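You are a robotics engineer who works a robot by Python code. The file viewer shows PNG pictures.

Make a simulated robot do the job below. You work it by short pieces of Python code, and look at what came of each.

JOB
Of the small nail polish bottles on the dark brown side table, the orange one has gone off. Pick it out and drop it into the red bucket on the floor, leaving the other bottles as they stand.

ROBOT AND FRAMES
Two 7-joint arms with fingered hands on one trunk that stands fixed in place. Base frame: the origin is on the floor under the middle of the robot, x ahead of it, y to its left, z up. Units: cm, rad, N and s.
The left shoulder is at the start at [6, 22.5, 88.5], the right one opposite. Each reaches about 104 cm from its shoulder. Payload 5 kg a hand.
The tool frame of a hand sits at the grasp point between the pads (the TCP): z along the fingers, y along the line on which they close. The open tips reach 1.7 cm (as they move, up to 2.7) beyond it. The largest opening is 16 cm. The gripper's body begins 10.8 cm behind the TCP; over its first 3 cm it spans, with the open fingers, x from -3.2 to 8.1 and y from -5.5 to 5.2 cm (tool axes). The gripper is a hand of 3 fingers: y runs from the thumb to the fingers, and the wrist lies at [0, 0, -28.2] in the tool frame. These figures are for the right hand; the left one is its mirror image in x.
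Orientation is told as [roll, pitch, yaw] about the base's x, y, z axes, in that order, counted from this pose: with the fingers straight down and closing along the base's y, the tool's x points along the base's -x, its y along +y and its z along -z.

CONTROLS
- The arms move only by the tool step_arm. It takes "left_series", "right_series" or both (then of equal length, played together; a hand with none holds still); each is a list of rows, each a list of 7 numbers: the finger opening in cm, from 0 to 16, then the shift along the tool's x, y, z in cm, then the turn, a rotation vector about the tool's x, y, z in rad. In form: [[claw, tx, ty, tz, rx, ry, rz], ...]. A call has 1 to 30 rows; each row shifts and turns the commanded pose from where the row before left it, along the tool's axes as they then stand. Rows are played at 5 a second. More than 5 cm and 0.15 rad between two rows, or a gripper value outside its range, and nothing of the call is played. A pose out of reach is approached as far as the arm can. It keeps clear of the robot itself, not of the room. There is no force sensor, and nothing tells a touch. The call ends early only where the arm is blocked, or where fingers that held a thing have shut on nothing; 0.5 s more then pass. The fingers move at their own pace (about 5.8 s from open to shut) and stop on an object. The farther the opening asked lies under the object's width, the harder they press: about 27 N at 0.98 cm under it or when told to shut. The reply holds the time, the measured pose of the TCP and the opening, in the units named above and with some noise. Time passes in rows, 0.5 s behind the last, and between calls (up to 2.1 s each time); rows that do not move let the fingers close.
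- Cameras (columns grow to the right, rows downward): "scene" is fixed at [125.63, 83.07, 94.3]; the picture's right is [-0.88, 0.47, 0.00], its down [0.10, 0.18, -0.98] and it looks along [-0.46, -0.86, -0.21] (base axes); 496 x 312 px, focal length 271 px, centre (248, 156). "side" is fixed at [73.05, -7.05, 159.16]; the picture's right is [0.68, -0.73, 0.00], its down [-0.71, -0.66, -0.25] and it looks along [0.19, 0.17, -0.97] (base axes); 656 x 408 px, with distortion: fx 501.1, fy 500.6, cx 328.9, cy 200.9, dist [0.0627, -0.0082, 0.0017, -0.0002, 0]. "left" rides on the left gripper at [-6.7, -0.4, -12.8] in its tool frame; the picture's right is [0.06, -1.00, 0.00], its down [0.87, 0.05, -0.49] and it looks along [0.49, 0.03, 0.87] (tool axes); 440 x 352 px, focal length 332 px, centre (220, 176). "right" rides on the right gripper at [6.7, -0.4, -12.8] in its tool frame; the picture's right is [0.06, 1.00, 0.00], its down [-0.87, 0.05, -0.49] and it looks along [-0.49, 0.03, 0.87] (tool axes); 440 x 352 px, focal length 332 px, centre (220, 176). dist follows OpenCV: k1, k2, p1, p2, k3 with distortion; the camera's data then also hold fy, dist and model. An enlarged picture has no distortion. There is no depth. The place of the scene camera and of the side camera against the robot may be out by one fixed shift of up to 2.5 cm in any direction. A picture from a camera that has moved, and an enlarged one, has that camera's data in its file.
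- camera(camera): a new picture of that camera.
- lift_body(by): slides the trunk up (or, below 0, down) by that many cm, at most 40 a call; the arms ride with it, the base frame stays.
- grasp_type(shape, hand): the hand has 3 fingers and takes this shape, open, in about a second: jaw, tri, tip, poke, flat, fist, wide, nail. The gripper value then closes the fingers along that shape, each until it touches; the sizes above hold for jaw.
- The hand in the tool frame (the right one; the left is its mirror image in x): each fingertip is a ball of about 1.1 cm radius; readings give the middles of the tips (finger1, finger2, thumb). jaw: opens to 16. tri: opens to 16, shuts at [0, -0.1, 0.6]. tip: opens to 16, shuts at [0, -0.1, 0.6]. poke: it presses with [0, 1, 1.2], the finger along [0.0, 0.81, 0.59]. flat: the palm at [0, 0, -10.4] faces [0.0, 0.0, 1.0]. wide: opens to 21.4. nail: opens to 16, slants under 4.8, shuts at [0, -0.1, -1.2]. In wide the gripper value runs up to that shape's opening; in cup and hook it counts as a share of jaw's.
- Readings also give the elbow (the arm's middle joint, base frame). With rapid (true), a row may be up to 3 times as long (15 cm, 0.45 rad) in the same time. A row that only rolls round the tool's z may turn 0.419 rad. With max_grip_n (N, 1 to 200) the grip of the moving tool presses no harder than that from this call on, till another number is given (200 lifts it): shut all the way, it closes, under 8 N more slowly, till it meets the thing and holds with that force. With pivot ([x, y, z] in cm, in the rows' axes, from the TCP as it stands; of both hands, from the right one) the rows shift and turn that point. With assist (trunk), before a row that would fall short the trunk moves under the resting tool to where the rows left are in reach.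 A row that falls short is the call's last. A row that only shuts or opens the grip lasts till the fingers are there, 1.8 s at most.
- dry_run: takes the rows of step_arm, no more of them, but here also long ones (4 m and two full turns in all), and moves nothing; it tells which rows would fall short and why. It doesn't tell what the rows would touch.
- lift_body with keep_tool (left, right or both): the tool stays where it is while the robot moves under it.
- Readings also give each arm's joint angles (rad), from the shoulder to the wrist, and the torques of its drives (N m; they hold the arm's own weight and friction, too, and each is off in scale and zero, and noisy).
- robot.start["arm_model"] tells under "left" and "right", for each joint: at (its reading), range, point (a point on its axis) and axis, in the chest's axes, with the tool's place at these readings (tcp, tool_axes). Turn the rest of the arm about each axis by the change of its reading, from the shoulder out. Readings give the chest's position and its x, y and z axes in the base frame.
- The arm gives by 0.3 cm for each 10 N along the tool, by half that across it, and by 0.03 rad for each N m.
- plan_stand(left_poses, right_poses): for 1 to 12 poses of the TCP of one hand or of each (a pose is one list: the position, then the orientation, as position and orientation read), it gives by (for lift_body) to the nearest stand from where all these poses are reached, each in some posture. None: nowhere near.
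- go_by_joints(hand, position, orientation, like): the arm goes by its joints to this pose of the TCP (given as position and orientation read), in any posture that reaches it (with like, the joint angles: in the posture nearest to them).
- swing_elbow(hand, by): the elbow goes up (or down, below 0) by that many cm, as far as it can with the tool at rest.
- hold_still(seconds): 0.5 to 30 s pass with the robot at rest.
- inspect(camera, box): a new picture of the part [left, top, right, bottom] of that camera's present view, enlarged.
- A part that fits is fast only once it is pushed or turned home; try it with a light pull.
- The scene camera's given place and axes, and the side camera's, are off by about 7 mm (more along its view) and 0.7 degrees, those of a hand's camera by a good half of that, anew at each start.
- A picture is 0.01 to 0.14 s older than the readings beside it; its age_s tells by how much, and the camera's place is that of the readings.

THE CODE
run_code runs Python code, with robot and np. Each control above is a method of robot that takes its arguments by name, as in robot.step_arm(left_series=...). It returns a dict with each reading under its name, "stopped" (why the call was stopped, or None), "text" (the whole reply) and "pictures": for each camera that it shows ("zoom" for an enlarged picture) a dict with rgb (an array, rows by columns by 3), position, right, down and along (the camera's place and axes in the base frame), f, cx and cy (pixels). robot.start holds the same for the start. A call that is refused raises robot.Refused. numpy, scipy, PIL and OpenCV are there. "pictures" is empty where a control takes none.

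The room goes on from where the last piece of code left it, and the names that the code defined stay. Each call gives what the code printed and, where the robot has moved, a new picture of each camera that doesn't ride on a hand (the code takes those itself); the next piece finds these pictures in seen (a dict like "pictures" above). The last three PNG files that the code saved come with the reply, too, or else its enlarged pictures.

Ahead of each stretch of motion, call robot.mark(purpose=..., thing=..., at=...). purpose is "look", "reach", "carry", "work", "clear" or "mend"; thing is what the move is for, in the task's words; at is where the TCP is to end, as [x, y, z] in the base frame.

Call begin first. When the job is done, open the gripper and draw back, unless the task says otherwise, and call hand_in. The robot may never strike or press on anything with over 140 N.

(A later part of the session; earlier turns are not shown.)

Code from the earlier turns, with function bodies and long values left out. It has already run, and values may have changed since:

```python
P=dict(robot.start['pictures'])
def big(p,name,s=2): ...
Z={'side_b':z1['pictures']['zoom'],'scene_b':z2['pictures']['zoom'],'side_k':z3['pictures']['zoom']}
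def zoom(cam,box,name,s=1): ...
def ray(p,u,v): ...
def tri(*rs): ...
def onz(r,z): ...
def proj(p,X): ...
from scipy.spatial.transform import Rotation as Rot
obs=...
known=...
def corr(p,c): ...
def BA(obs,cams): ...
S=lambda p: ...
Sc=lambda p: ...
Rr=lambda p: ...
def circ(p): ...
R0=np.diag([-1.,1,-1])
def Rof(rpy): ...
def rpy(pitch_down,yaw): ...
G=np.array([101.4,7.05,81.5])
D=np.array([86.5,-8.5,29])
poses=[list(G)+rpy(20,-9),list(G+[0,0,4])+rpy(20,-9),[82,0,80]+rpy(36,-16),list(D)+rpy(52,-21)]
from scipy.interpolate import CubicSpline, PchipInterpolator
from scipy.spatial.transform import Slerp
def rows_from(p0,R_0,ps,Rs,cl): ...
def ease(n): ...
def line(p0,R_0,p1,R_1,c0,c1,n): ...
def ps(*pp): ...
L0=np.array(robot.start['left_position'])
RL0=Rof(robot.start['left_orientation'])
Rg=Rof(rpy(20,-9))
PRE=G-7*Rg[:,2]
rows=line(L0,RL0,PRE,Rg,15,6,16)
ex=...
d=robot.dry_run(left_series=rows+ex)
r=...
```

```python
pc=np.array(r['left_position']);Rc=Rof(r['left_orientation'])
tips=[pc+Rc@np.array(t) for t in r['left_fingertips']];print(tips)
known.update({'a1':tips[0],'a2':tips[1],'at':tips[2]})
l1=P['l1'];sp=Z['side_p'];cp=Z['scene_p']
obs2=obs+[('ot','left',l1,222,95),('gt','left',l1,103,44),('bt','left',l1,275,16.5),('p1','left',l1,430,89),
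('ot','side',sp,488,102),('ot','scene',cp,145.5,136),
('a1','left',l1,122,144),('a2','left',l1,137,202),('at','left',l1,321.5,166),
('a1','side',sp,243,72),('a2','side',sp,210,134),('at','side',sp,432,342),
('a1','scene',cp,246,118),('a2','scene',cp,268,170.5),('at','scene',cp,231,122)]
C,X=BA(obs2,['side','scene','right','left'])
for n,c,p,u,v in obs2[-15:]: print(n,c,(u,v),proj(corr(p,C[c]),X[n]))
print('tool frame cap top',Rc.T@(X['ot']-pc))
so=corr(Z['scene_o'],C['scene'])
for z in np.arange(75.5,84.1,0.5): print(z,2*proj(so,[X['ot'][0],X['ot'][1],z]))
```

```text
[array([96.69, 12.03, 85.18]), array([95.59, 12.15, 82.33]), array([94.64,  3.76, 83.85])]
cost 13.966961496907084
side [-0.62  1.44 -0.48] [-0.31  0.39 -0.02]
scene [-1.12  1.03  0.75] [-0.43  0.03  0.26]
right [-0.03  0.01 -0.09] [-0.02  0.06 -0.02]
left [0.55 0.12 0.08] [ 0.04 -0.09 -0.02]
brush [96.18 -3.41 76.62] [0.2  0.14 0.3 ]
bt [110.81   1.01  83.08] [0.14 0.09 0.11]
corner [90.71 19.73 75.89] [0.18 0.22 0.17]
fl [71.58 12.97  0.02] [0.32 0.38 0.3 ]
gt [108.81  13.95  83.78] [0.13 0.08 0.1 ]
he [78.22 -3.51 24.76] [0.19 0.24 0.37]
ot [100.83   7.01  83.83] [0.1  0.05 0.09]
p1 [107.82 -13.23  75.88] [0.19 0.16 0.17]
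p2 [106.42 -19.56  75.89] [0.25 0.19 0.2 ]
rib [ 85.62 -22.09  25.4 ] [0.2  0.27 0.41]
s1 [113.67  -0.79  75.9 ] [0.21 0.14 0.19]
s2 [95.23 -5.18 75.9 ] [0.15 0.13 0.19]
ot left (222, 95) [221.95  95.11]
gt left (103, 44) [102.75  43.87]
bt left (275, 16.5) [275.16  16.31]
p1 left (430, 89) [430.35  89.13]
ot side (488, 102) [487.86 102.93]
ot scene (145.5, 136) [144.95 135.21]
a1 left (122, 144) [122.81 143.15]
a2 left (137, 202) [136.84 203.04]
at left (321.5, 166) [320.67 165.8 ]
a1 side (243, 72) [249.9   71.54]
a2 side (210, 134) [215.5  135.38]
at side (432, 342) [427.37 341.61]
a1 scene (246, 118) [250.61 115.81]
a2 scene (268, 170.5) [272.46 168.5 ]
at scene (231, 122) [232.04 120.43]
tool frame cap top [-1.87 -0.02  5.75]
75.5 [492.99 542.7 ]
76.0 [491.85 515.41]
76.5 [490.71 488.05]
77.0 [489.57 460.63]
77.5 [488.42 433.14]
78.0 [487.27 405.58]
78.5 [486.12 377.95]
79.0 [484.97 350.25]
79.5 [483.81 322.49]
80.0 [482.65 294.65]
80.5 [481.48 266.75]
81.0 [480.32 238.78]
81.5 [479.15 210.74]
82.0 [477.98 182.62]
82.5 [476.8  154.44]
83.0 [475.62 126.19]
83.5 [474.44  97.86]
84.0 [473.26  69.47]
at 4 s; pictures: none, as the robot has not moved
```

```python
Rg=Rof(rpy(10,-9))
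cap=np.array([100.85,7.0,81.62])
G=cap-0.5*Rg[:,2]
rows=line(pc,Rc,G,Rg,6,3.2,6)
ex=rows_from(G,Rg,[G+[-1,0,4],np.array([83,2,84.]),np.array([82,-5,60.])],[Rg,Rof(rpy(25,-14)),Rof(rpy(40,-20))],[3]*3)
d=robot.dry_run(left_series=rows+ex);print(d['text'],G)
if 'every row is in reach' in d['text']:
    robot.mark(purpose='reach',thing='orange nail polish bottle',at=[float(a) for a in G])
    r=robot.step_arm(left_series=rows);print(r['text'])
    P['l2']=robot.camera(camera='left')['pictures']['left'];big(P['l2'],'l2.png')
    zoom('scene',[170,125,235,172],'scene_q',2)
    zoom('side',[345,115,425,175],'side_q',1)
```

```text
n 6 max step 1.4513776393644182 0.04147189208581808
n 3 max step 25.019992006393608 0.2818553335304026
every row is in reach
left fingertips at the last pose, as now bent (base frame): [[84.8, -1.5, 60.6], [83.0, -0.8, 58.3], [80.9, -9.0, 59.6]] [100.36   7.08  81.71]
time: 5.4
left_position: [100.39, 7.09, 81.59]
left_orientation: [0.002, -1.392, -0.161]
left_opening: 3.38
left_shape: jaw
left_fingertips: [[-1.45, 2.67, 0.46], [1.5, 2.62, 0.51], [-0.01, -2.53, 0.36]]
left_joint angles: [-0.499, 1.26, -0.763, 1.131, 0.021, -0.541, 2.183]
left_joint torques: [-11.21, -32.76, -5.6, -10.8, 0.35, -1.37, -0.1]
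left_elbow: [41.66, 10.25, 103.14]
right_position: [67.54, -23.34, 101.8]
right_orientation: [-0.001, 0.0, -0.002]
right_opening: 15.99
right_shape: jaw
right_fingertips: [[1.51, 9.02, 0.68], [-1.52, 9.01, 0.64], [-0.04, -9.2, 0.46]]
right_joint angles: [-0.274, 0.724, -0.171, 0.63, -1.101, 2.328, -2.346]
right_joint torques: [-9.68, -24.07, 1.77, -9.37, -0.05, -0.12, 0.0]
right_elbow: [34.48, -25.07, 116.71]
left joints allow a turn about the tool's z of: [6.283, -4.014]
trunk travel left (down, up): [-27.3, 31.7]
chest position: [0.07, -0.03, 88.52]
chest axes: [[1.0, 0.0, -0.0002], [0.0, 1.0, 0.0001], [0.0002, -0.0001, 1.0]]
scene_q (312, 496, 3) 1800.0 550.0 205.8
side_q (412, 656, 3) 3438.8 -56.4 589.4
at 5 s; pictures: scene, side, l2.png, scene_q.png, side_q.png
```

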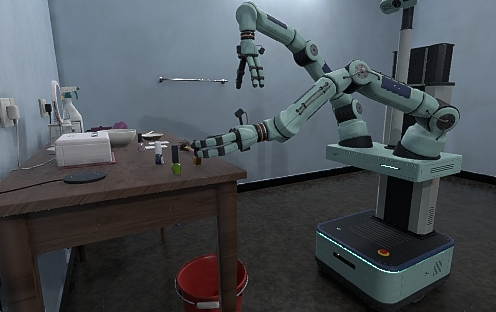

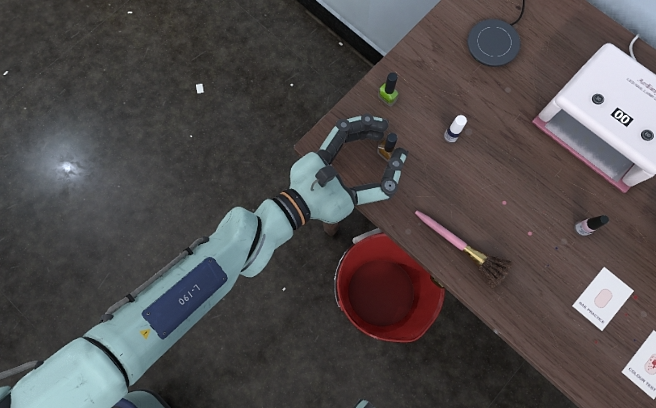

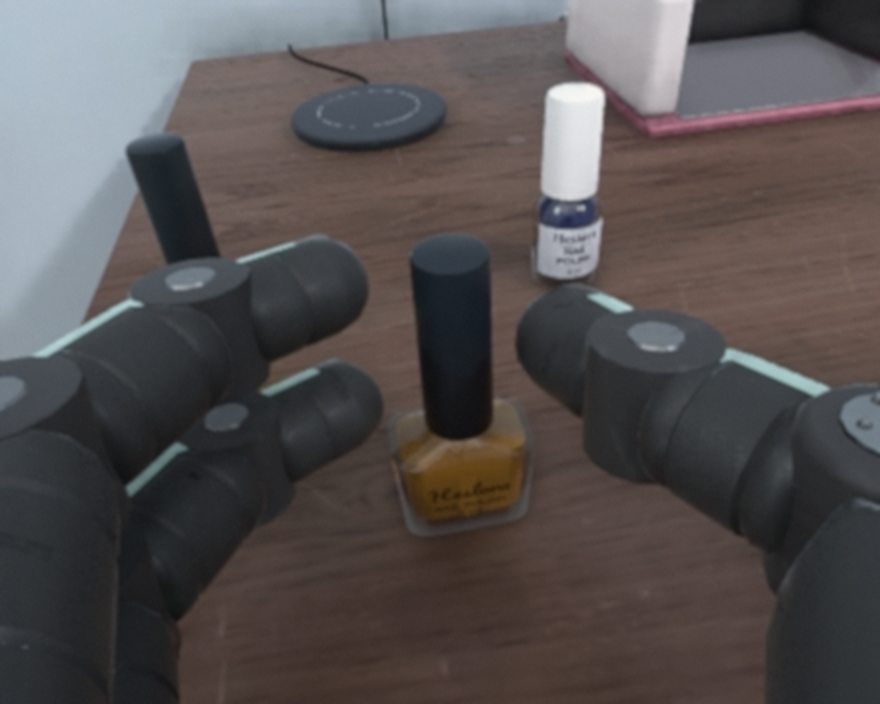

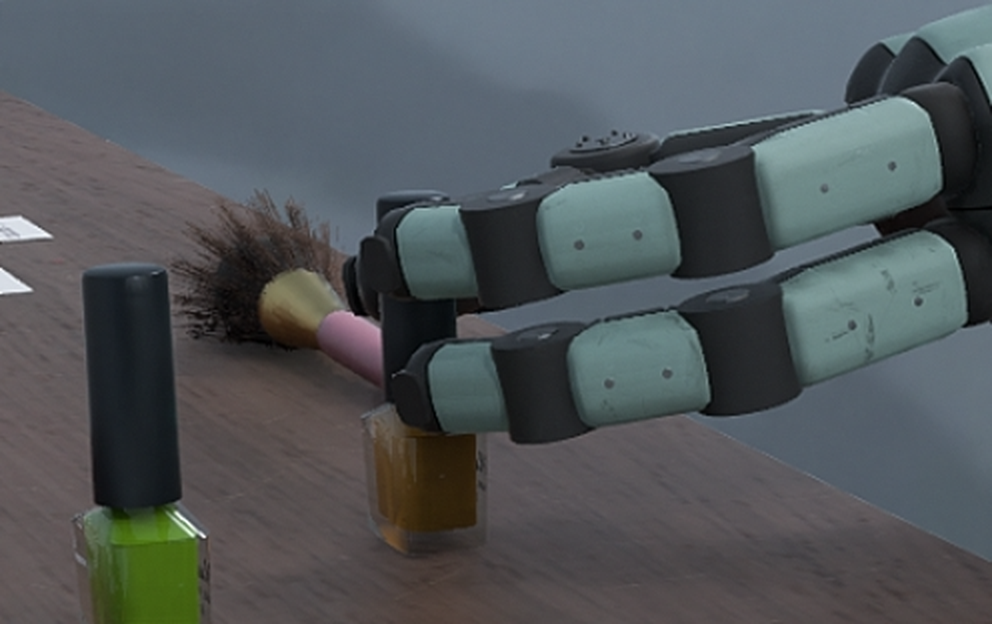

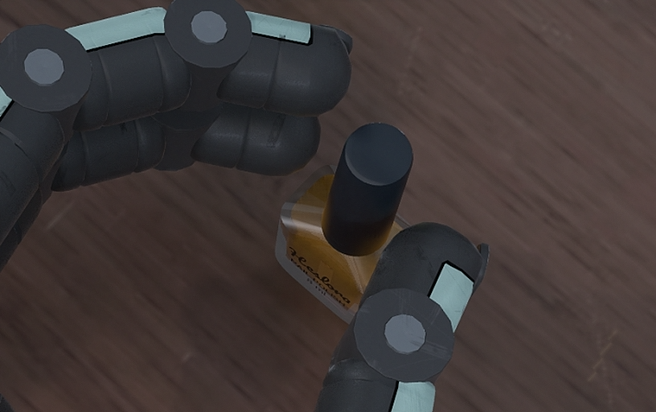

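```python
robot.mark(purpose='reach',thing='orange nail polish bottle',at=[float(a) for a in G])
r=robot.step_arm(left_series=[[0,0,0,0,0,0,0]],max_grip_n=10);print(r['text'])
P['l3']=robot.camera(camera='left')['pictures']['left'];big(P['l3'],'l3.png')
zoom('scene',[170,125,235,172],'scene_r',2)
zoom('side',[345,115,425,175],'side_r',1)
```

```text
time: 7.0
left_position: [100.39, 7.08, 81.62]
left_orientation: [0.004, -1.395, -0.161]
left_opening: 1.45
left_shape: jaw
left_fingertips: [[-1.48, 1.66, 0.64], [1.42, 1.75, 0.51], [0.02, -1.65, 0.43]]
left_joint angles: [-0.499, 1.26, -0.764, 1.131, 0.024, -0.541, 2.182]
left_joint torques: [-10.44, -32.5, -5.26, -9.73, 0.26, -1.26, -0.13]
left_elbow: [41.82, 10.03, 103.0]
right_position: [67.52, -23.34, 101.8]
right_orientation: [-0.001, 0.0, -0.002]
right_opening: 15.99
right_shape: jaw
right_fingertips: [[1.51, 9.02, 0.68], [-1.52, 9.01, 0.64], [-0.04, -9.2, 0.46]]
right_joint angles: [-0.274, 0.724, -0.171, 0.63, -1.101, 2.328, -2.346]
right_joint torques: [-9.73, -23.52, 1.42, -9.56, -0.06, -0.01, -0.06]
right_elbow: [34.48, -25.07, 116.71]
left joints allow a turn about the tool's z of: [6.283, -4.014]
trunk travel left (down, up): [-27.3, 31.7]
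chest position: [0.07, -0.03, 88.51]
chest axes: [[1.0, 0.0, -0.0001], [0.0, 1.0, 0.0001], [0.0001, -0.0001, 1.0]]
scene_r (312, 496, 3) 1800.0 550.0 205.8
side_r (412, 656, 3) 3438.8 -56.4 589.4
at 7 s; pictures: scene, side, l3.png, scene_r.png, side_r.png
```

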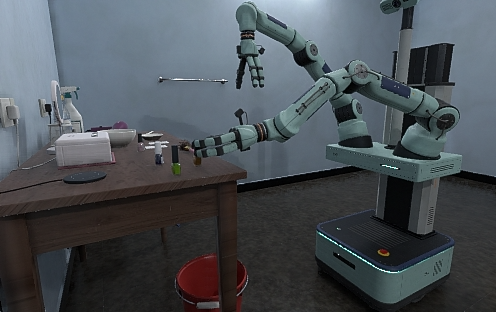

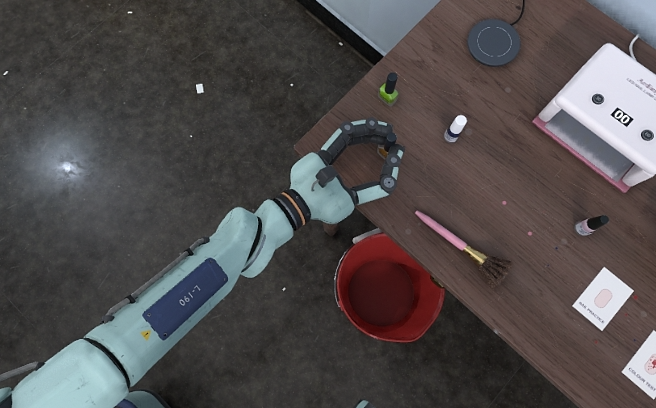

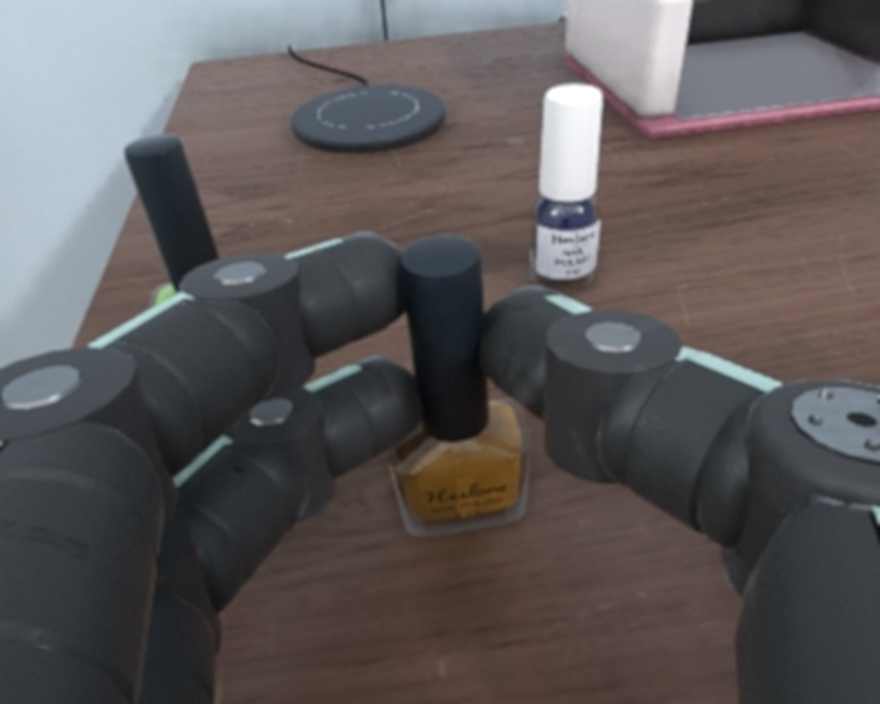

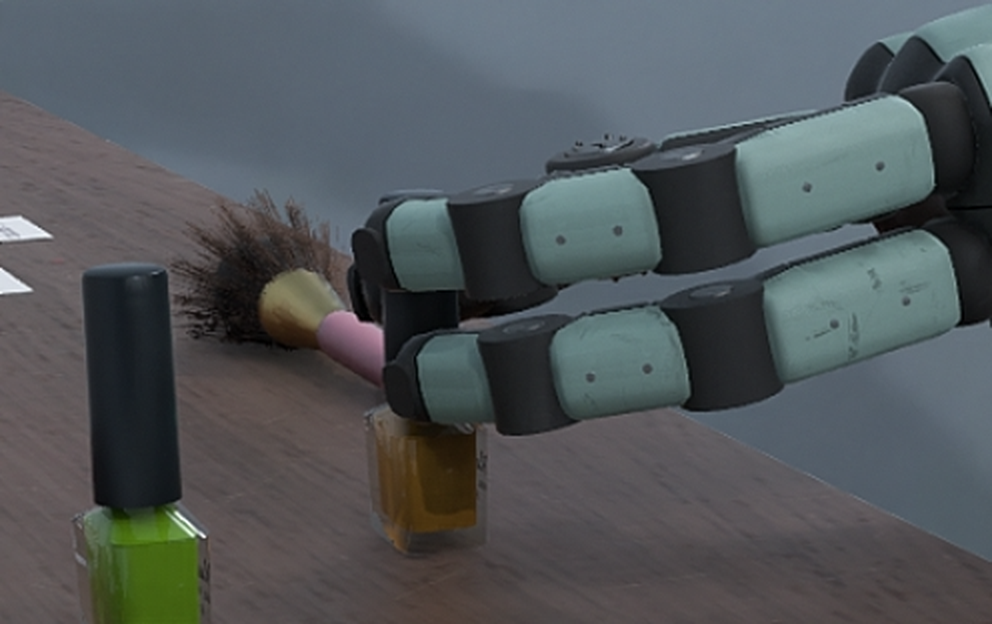

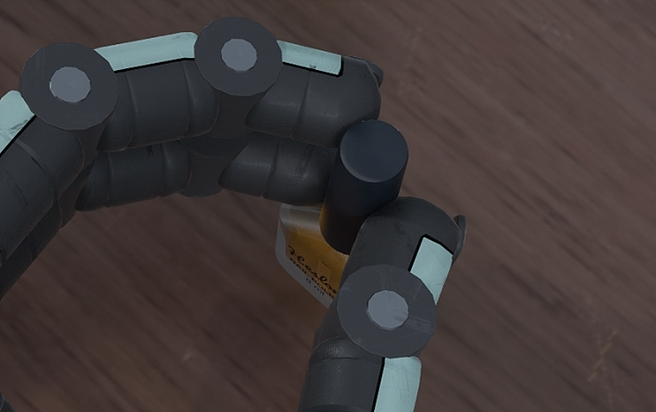

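```python
def arc(W,A,n,cl):
    W=np.array(W,float);A=np.array(A,float)
    s=np.r_[0,np.cumsum(np.linalg.norm(np.diff(W,axis=0),axis=1))]
    f=PchipInterpolator(s,W);g=PchipInterpolator(s,A);u=ease(n)*s[-1]
    pts=f(u);print(pts)
    return rows_from(W[0],Rof(rpy(*A[0])),pts,[Rof(rpy(*a)) for a in g(u)],cl)
D1=np.array([88,-8.5,50.])
rows=arc([G,[99.7,7.05,84.5],[95,6,86.2],[87,3.5,85],[83,0,77],[83,-4,66],[85.5,-7,56],D1],
         [[10,-9],[10,-9],[13,-10],[19,-12],[26,-15],[34,-18],[41,-20],[45,-21]],24,[0]*24)
d=robot.dry_run(left_series=rows);print(d['text'])
if 'every row is in reach' in d['text']:
    robot.mark(purpose='carry',thing='orange nail polish bottle',at=[88,-8.5,26])
    r=robot.step_arm(left_series=rows);print(r['text'])
    P['l4']=robot.camera(camera='left')['pictures']['left'];big(P['l4'],'l4.png')
    zoom('scene',[160,170,320,312],'scene_s',2)
    zoom('side',[280,190,480,360],'side_s',1)
```

```text
[[100.35   7.08  82.04]
 [100.24   7.07  82.98]
 [ 99.87   7.06  84.18]
 [ 98.99   6.94  85.11]
 [ 96.89   6.47  85.93]
 [ 94.39   5.84  86.19]
 [ 91.55   5.1   85.97]
 [ 88.6    4.19  85.48]
 [ 86.41   3.16  84.64]
 [ 84.55   1.97  82.25]
 [ 83.23   0.69  78.83]
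 [ 83.    -0.54  75.63]
 [ 83.    -1.76  72.42]
 [ 83.    -2.92  69.17]
 [ 83.    -3.99  66.04]
 [ 83.32  -4.93  63.09]
 [ 84.06  -5.78  60.32]
 [ 84.9   -6.51  57.79]
 [ 85.65  -7.12  55.56]
 [ 86.36  -7.62  53.65]
 [ 87.01  -8.    52.11]
 [ 87.54  -8.28  50.96]
 [ 87.88  -8.44  50.25]
 [ 88.    -8.5   50.  ]]
n 24 max step 3.875330824392748 0.047508195378782425
every row is in reach
left fingertips at the last pose, as now bent (base frame): [[90.0, -7.3, 50.6], [88.0, -6.6, 48.4], [87.6, -10.1, 49.6]]
time: 12.0
left_position: [87.9, -8.44, 49.91]
left_orientation: [-0.002, -0.788, -0.364]
left_opening: 1.52
left_shape: jaw
left_fingertips: [[-1.48, 1.66, 0.64], [1.42, 1.75, 0.51], [0.02, -1.65, 0.43]]
left_joint angles: [-0.405, 1.51, -0.335, 0.995, -0.443, -0.024, 2.032]
left_joint torques: [-11.88, -35.45, -1.06, -9.99, -0.07, -1.14, -0.05]
left_elbow: [43.32, 8.36, 92.38]
right_position: [67.53, -23.35, 101.8]
right_orientation: [-0.001, 0.0, -0.002]
right_opening: 15.99
right_shape: jaw
right_fingertips: [[1.51, 9.02, 0.68], [-1.52, 9.01, 0.64], [-0.04, -9.2, 0.46]]
right_joint angles: [-0.274, 0.723, -0.171, 0.632, -1.101, 2.327, -2.344]
right_joint torques: [-9.51, -22.91, 1.93, -9.37, -0.07, 0.05, -0.1]
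right_elbow: [34.65, -24.98, 117.33]
left joints allow a turn about the tool's z of: [6.283, -3.142]
trunk travel left (down, up): [-27.3, 31.7]
chest position: [0.07, -0.03, 88.53]
chest axes: [[1.0, 0.0, -0.0002], [0.0, 1.0, 0.0002], [0.0002, -0.0002, 1.0]]
scene_s (312, 496, 3) 595.8 265.6 -30.8
side_s (412, 656, 3) 1221.1 204.3 26.6
at 12 s; pictures: scene, side, l4.png, scene_s.png, side_s.png
```

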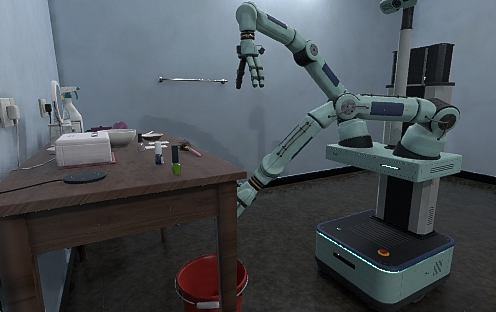

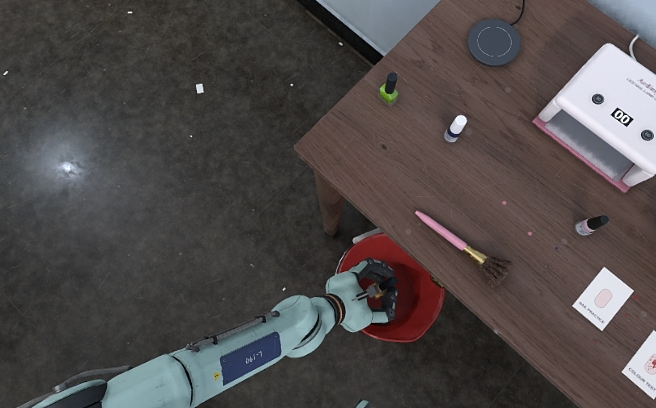

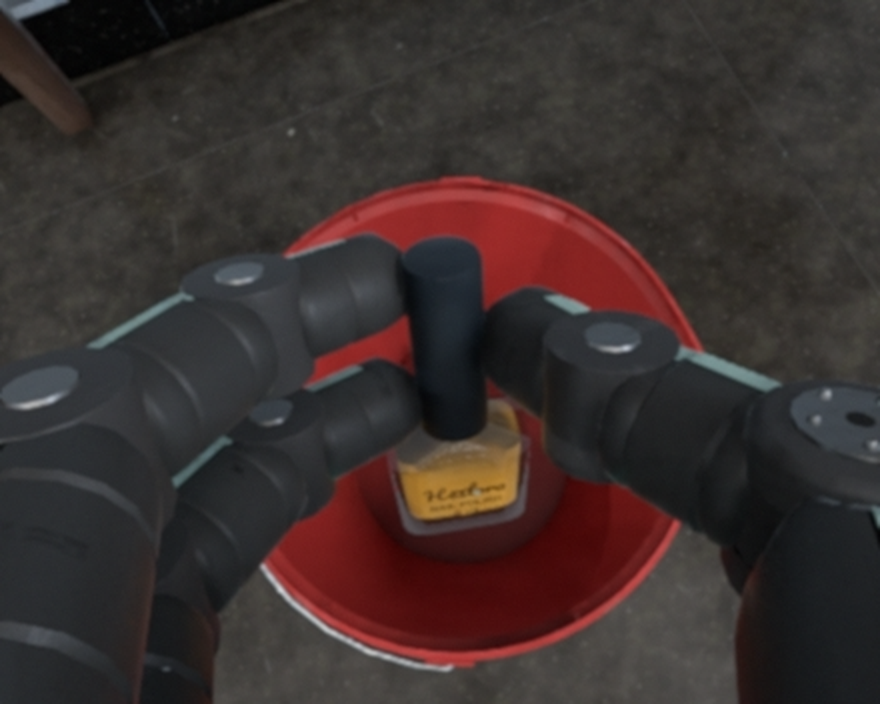

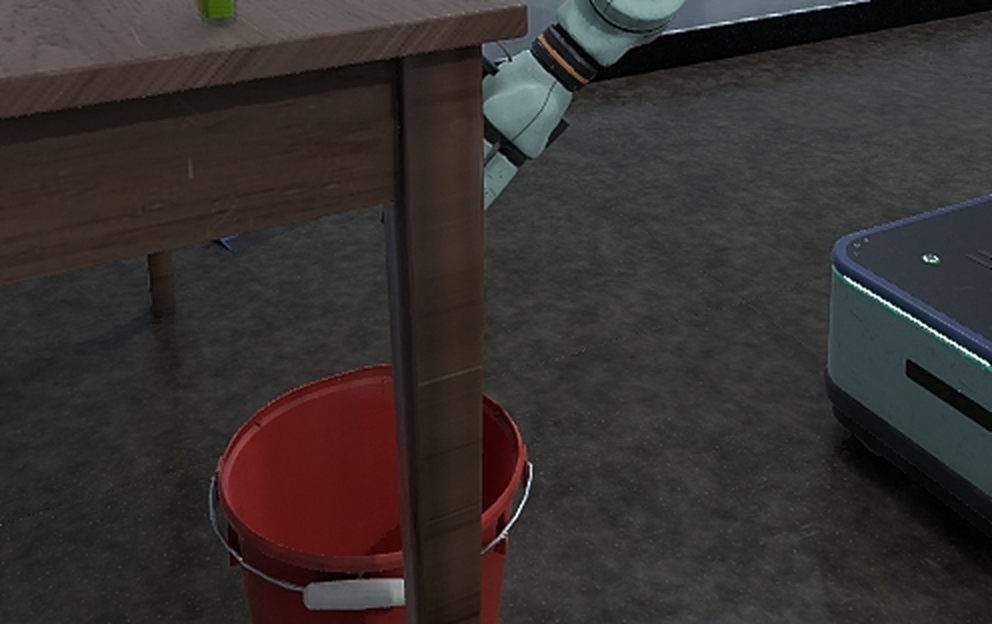

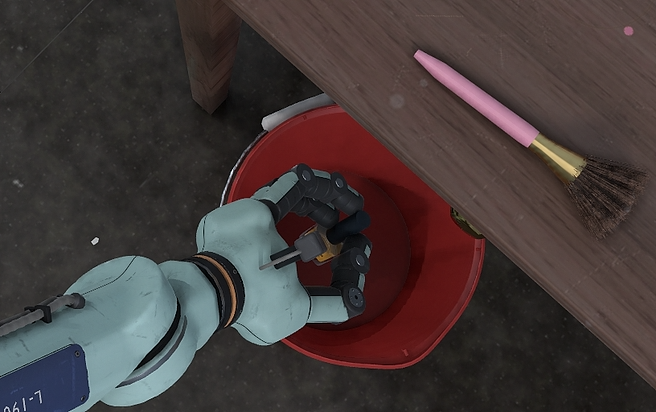

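```python
rim=np.array([onz(ray(P['l4'],u/2,v/2),25.8) for u,v in[(465,181),(340,211),(600,220),(690,330),(660,550),(580,625),(460,660),(340,630),(270,565)]])
c,rad=circ(rim);print(c,rad)
if np.linalg.norm(c-[91.3,-9.9])<2:
    robot.mark(purpose='carry',thing='orange nail polish bottle',at=[88,-8.5,26.5])
    r=robot.lift_body(by=-23.5);print(r['text'])
    P['l5']=robot.camera(camera='left')['pictures']['left'];big(P['l5'],'l5.png')
    zoom('scene',[160,200,320,312],'scene_t',2)
    zoom('side',[360,60,480,180],'side_t',1)
```

```text
[91.38 -9.87] 14.038496753437613
time: 15.5
left_position: [88.0, -8.34, 26.56]
left_orientation: [0.002, -0.783, -0.367]
left_opening: 1.52
left_shape: jaw
left_fingertips: [[-1.48, 1.66, 0.64], [1.42, 1.75, 0.51], [0.02, -1.65, 0.43]]
left_joint angles: [-0.4, 1.508, -0.323, 0.986, -0.15, -0.005, 1.714]
left_joint torques: [-10.84, -33.29, -0.15, -9.34, -0.24, -1.22, -0.06]
left_elbow: [43.5, 8.28, 69.15]
right_position: [67.65, -23.21, 78.3]
right_orientation: [-0.001, 0.0, -0.003]
right_opening: 15.99
right_shape: jaw
right_fingertips: [[1.51, 9.02, 0.68], [-1.52, 9.01, 0.64], [-0.04, -9.2, 0.46]]
right_joint angles: [-0.274, 0.724, -0.171, 0.627, -1.105, 2.33, -2.349]
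right_joint torques: [-9.85, -24.33, 0.98, -8.4, 0.17, -0.03, -0.13]
right_elbow: [34.45, -24.8, 93.35]
trunk travel left (down, up): [-3.8, 55.2]
chest position: [0.01, 0.04, 65.05]
chest axes: [[1.0, 0.0, -0.0002], [0.0, 1.0, 0.0001], [0.0002, -0.0001, 1.0]]
scene_t (312, 496, 3) 755.3 270.3 -122.6
side_t (412, 656, 3) 1724.0 16.0 483.2
at 16 s; pictures: scene, side, l5.png, scene_t.png, side_t.png
```

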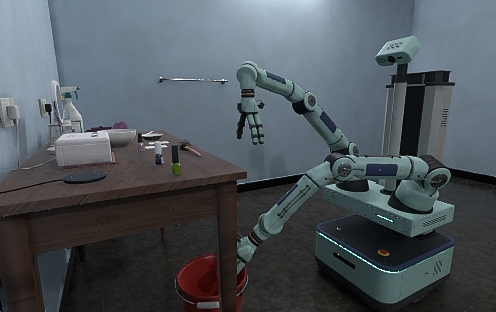

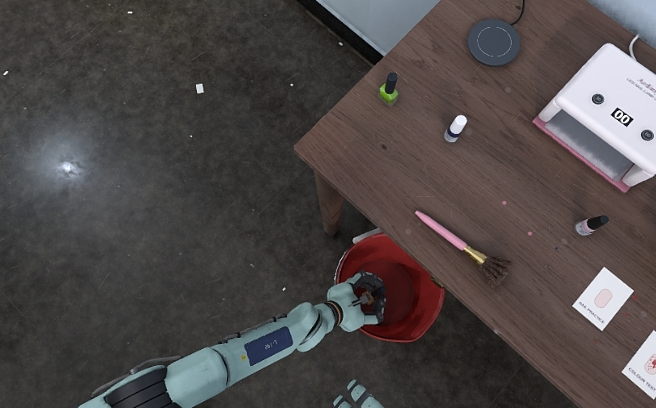

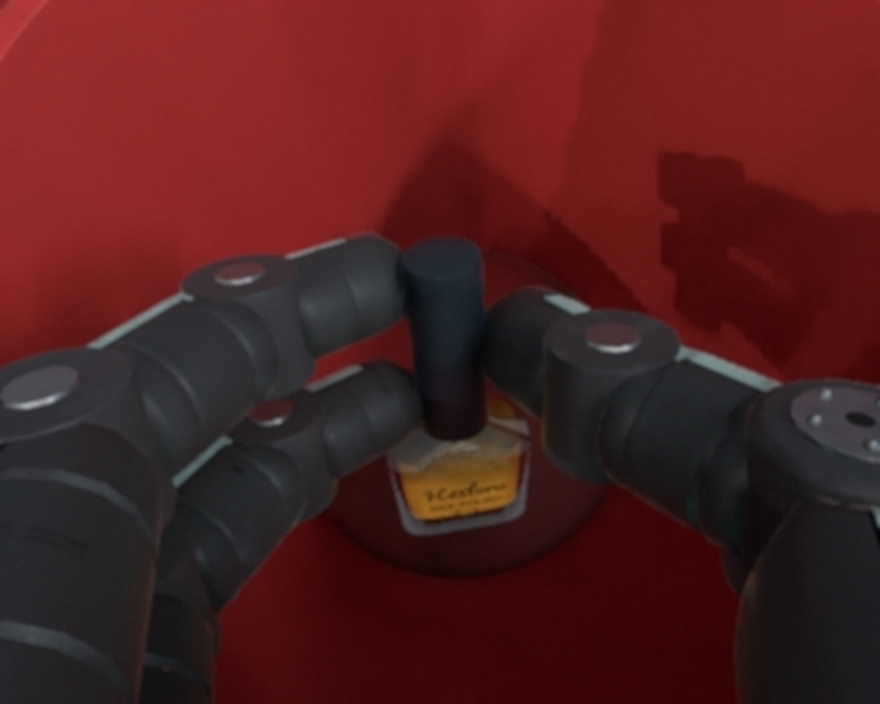

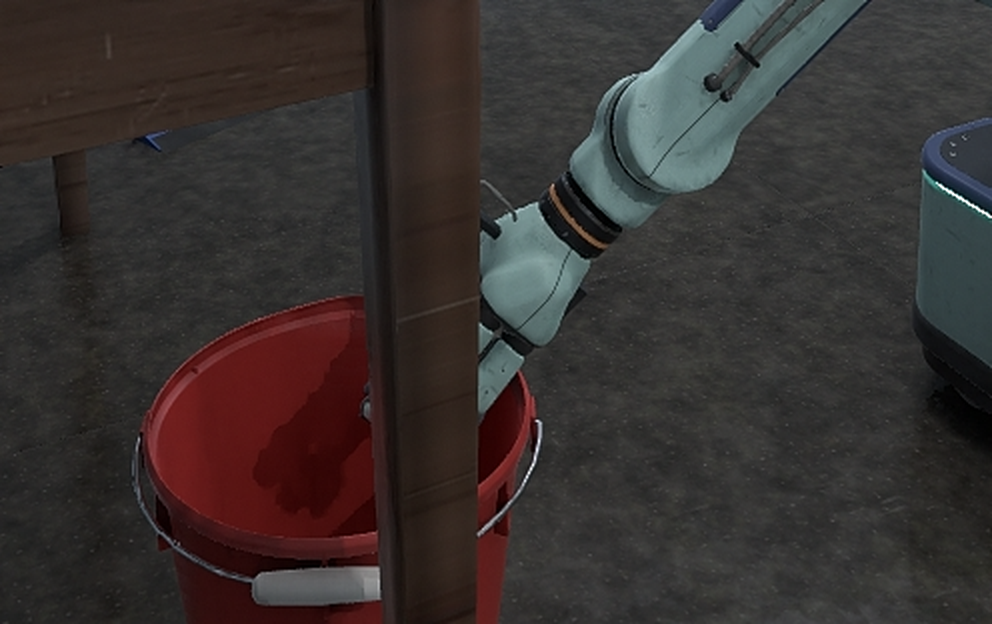

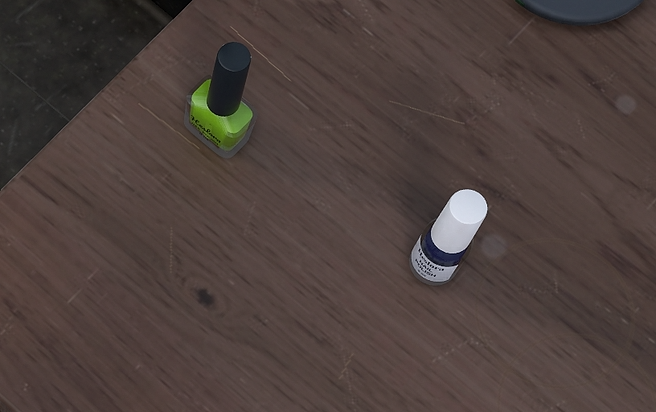

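```python
pc=np.array(r['left_position']);Rc=Rof(r['left_orientation'])
E=np.array([75,-3,46.])
rows=[[5,0,0,0,0,0,0]]+line(pc,Rc,E,Rof(rpy(38,-21)),5,12,11)
d=robot.dry_run(left_series=rows);print(d['text'])
if 'every row is in reach' in d['text']:
    robot.mark(purpose='clear',thing='orange nail polish bottle',at=[float(a) for a in E])
    r=robot.step_arm(left_series=rows);print(r['text'])
    P['l6']=robot.camera(camera='left')['pictures']['left'];big(P['l6'],'l6.png')
    zoom('scene',[130,120,230,190],'scene_u',1)
    zoom('side',[300,200,480,360],'side_u',1)
```

```text
n 11 max step 3.2620939705701546 0.016941707707364494
every row is in reach
left fingertips at the last pose, as now bent (base frame): [[76.8, -1.9, 46.7], [75.1, -1.3, 44.3], [74.6, -4.7, 45.6]]
time: 19.8
left_position: [74.78, -2.98, 45.92]
left_orientation: [-0.009, -0.902, -0.361]
left_opening: 10.09
left_shape: jaw
left_fingertips: [[-1.46, 6.46, 0.59], [1.53, 6.26, 0.66], [-0.04, -6.46, 0.35]]
left_joint angles: [-0.654, 0.922, -0.447, 1.866, 0.024, -0.433, 1.772]
left_joint torques: [-8.83, -25.62, -0.83, -8.67, -0.1, -1.09, -0.11]
left_elbow: [34.04, 11.77, 91.7]
right_position: [67.63, -23.2, 78.26]
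right_orientation: [-0.001, 0.0, -0.002]
right_opening: 15.99
right_shape: jaw
right_fingertips: [[1.51, 9.02, 0.68], [-1.52, 9.01, 0.64], [-0.04, -9.2, 0.46]]
right_joint angles: [-0.274, 0.724, -0.171, 0.627, -1.105, 2.332, -2.349]
right_joint torques: [-9.99, -24.05, 1.32, -8.3, -0.06, -0.12, -0.07]
right_elbow: [34.45, -24.8, 93.35]
left joints allow a turn about the tool's z of: [6.283, -3.316]
trunk travel left (down, up): [-3.9, 55.1]
chest position: [-0.0, -0.13, 65.01]
chest axes: [[1.0, 0.0, -0.0001], [0.0, 1.0, 0.0001], [0.0001, -0.0001, 1.0]]
scene_u (312, 496, 3) 1208.5 551.1 160.5
side_u (412, 656, 3) 1297.8 170.7 2.4
at 20 s; pictures: scene, side, l6.png, scene_u.png, side_u.png
```

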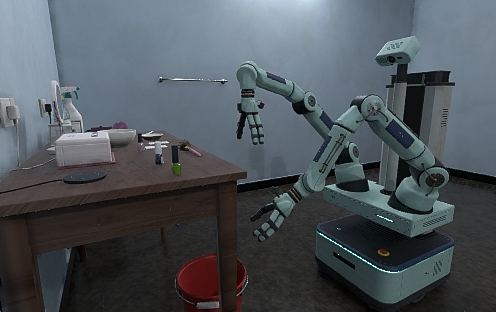

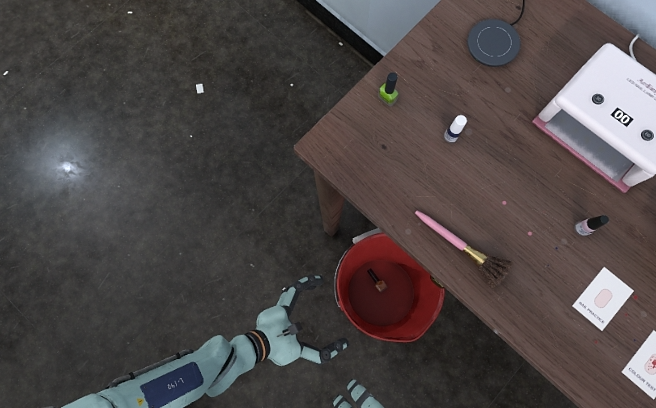

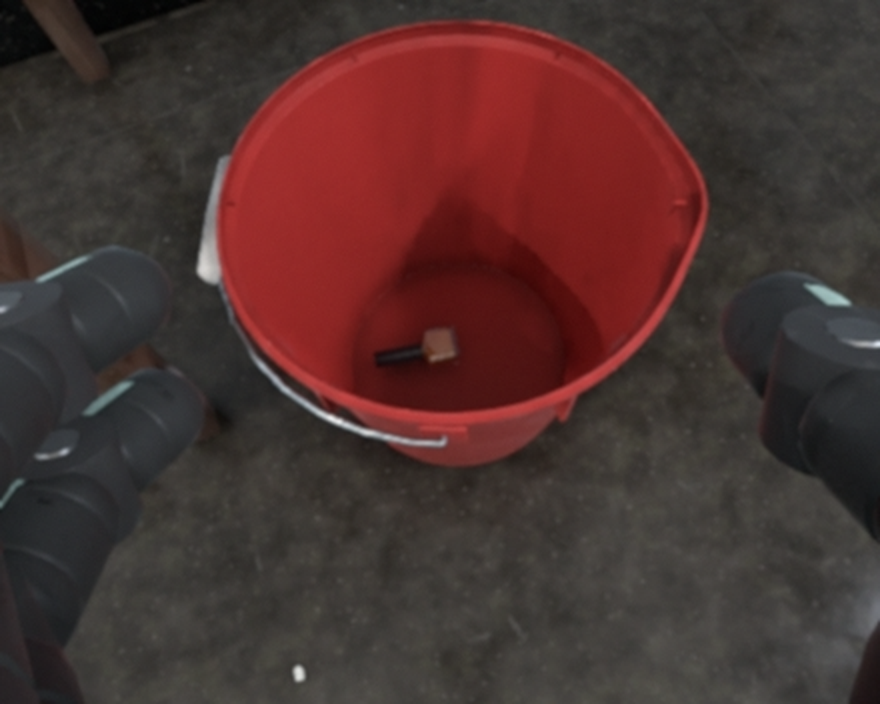

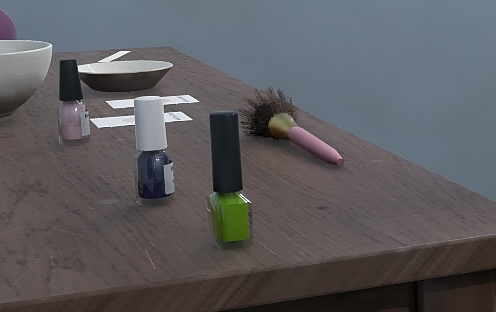

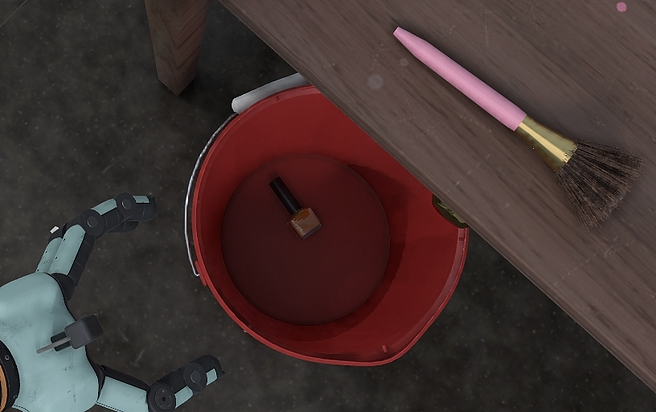

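Request:
hand_in()

```text
Handed in.
```

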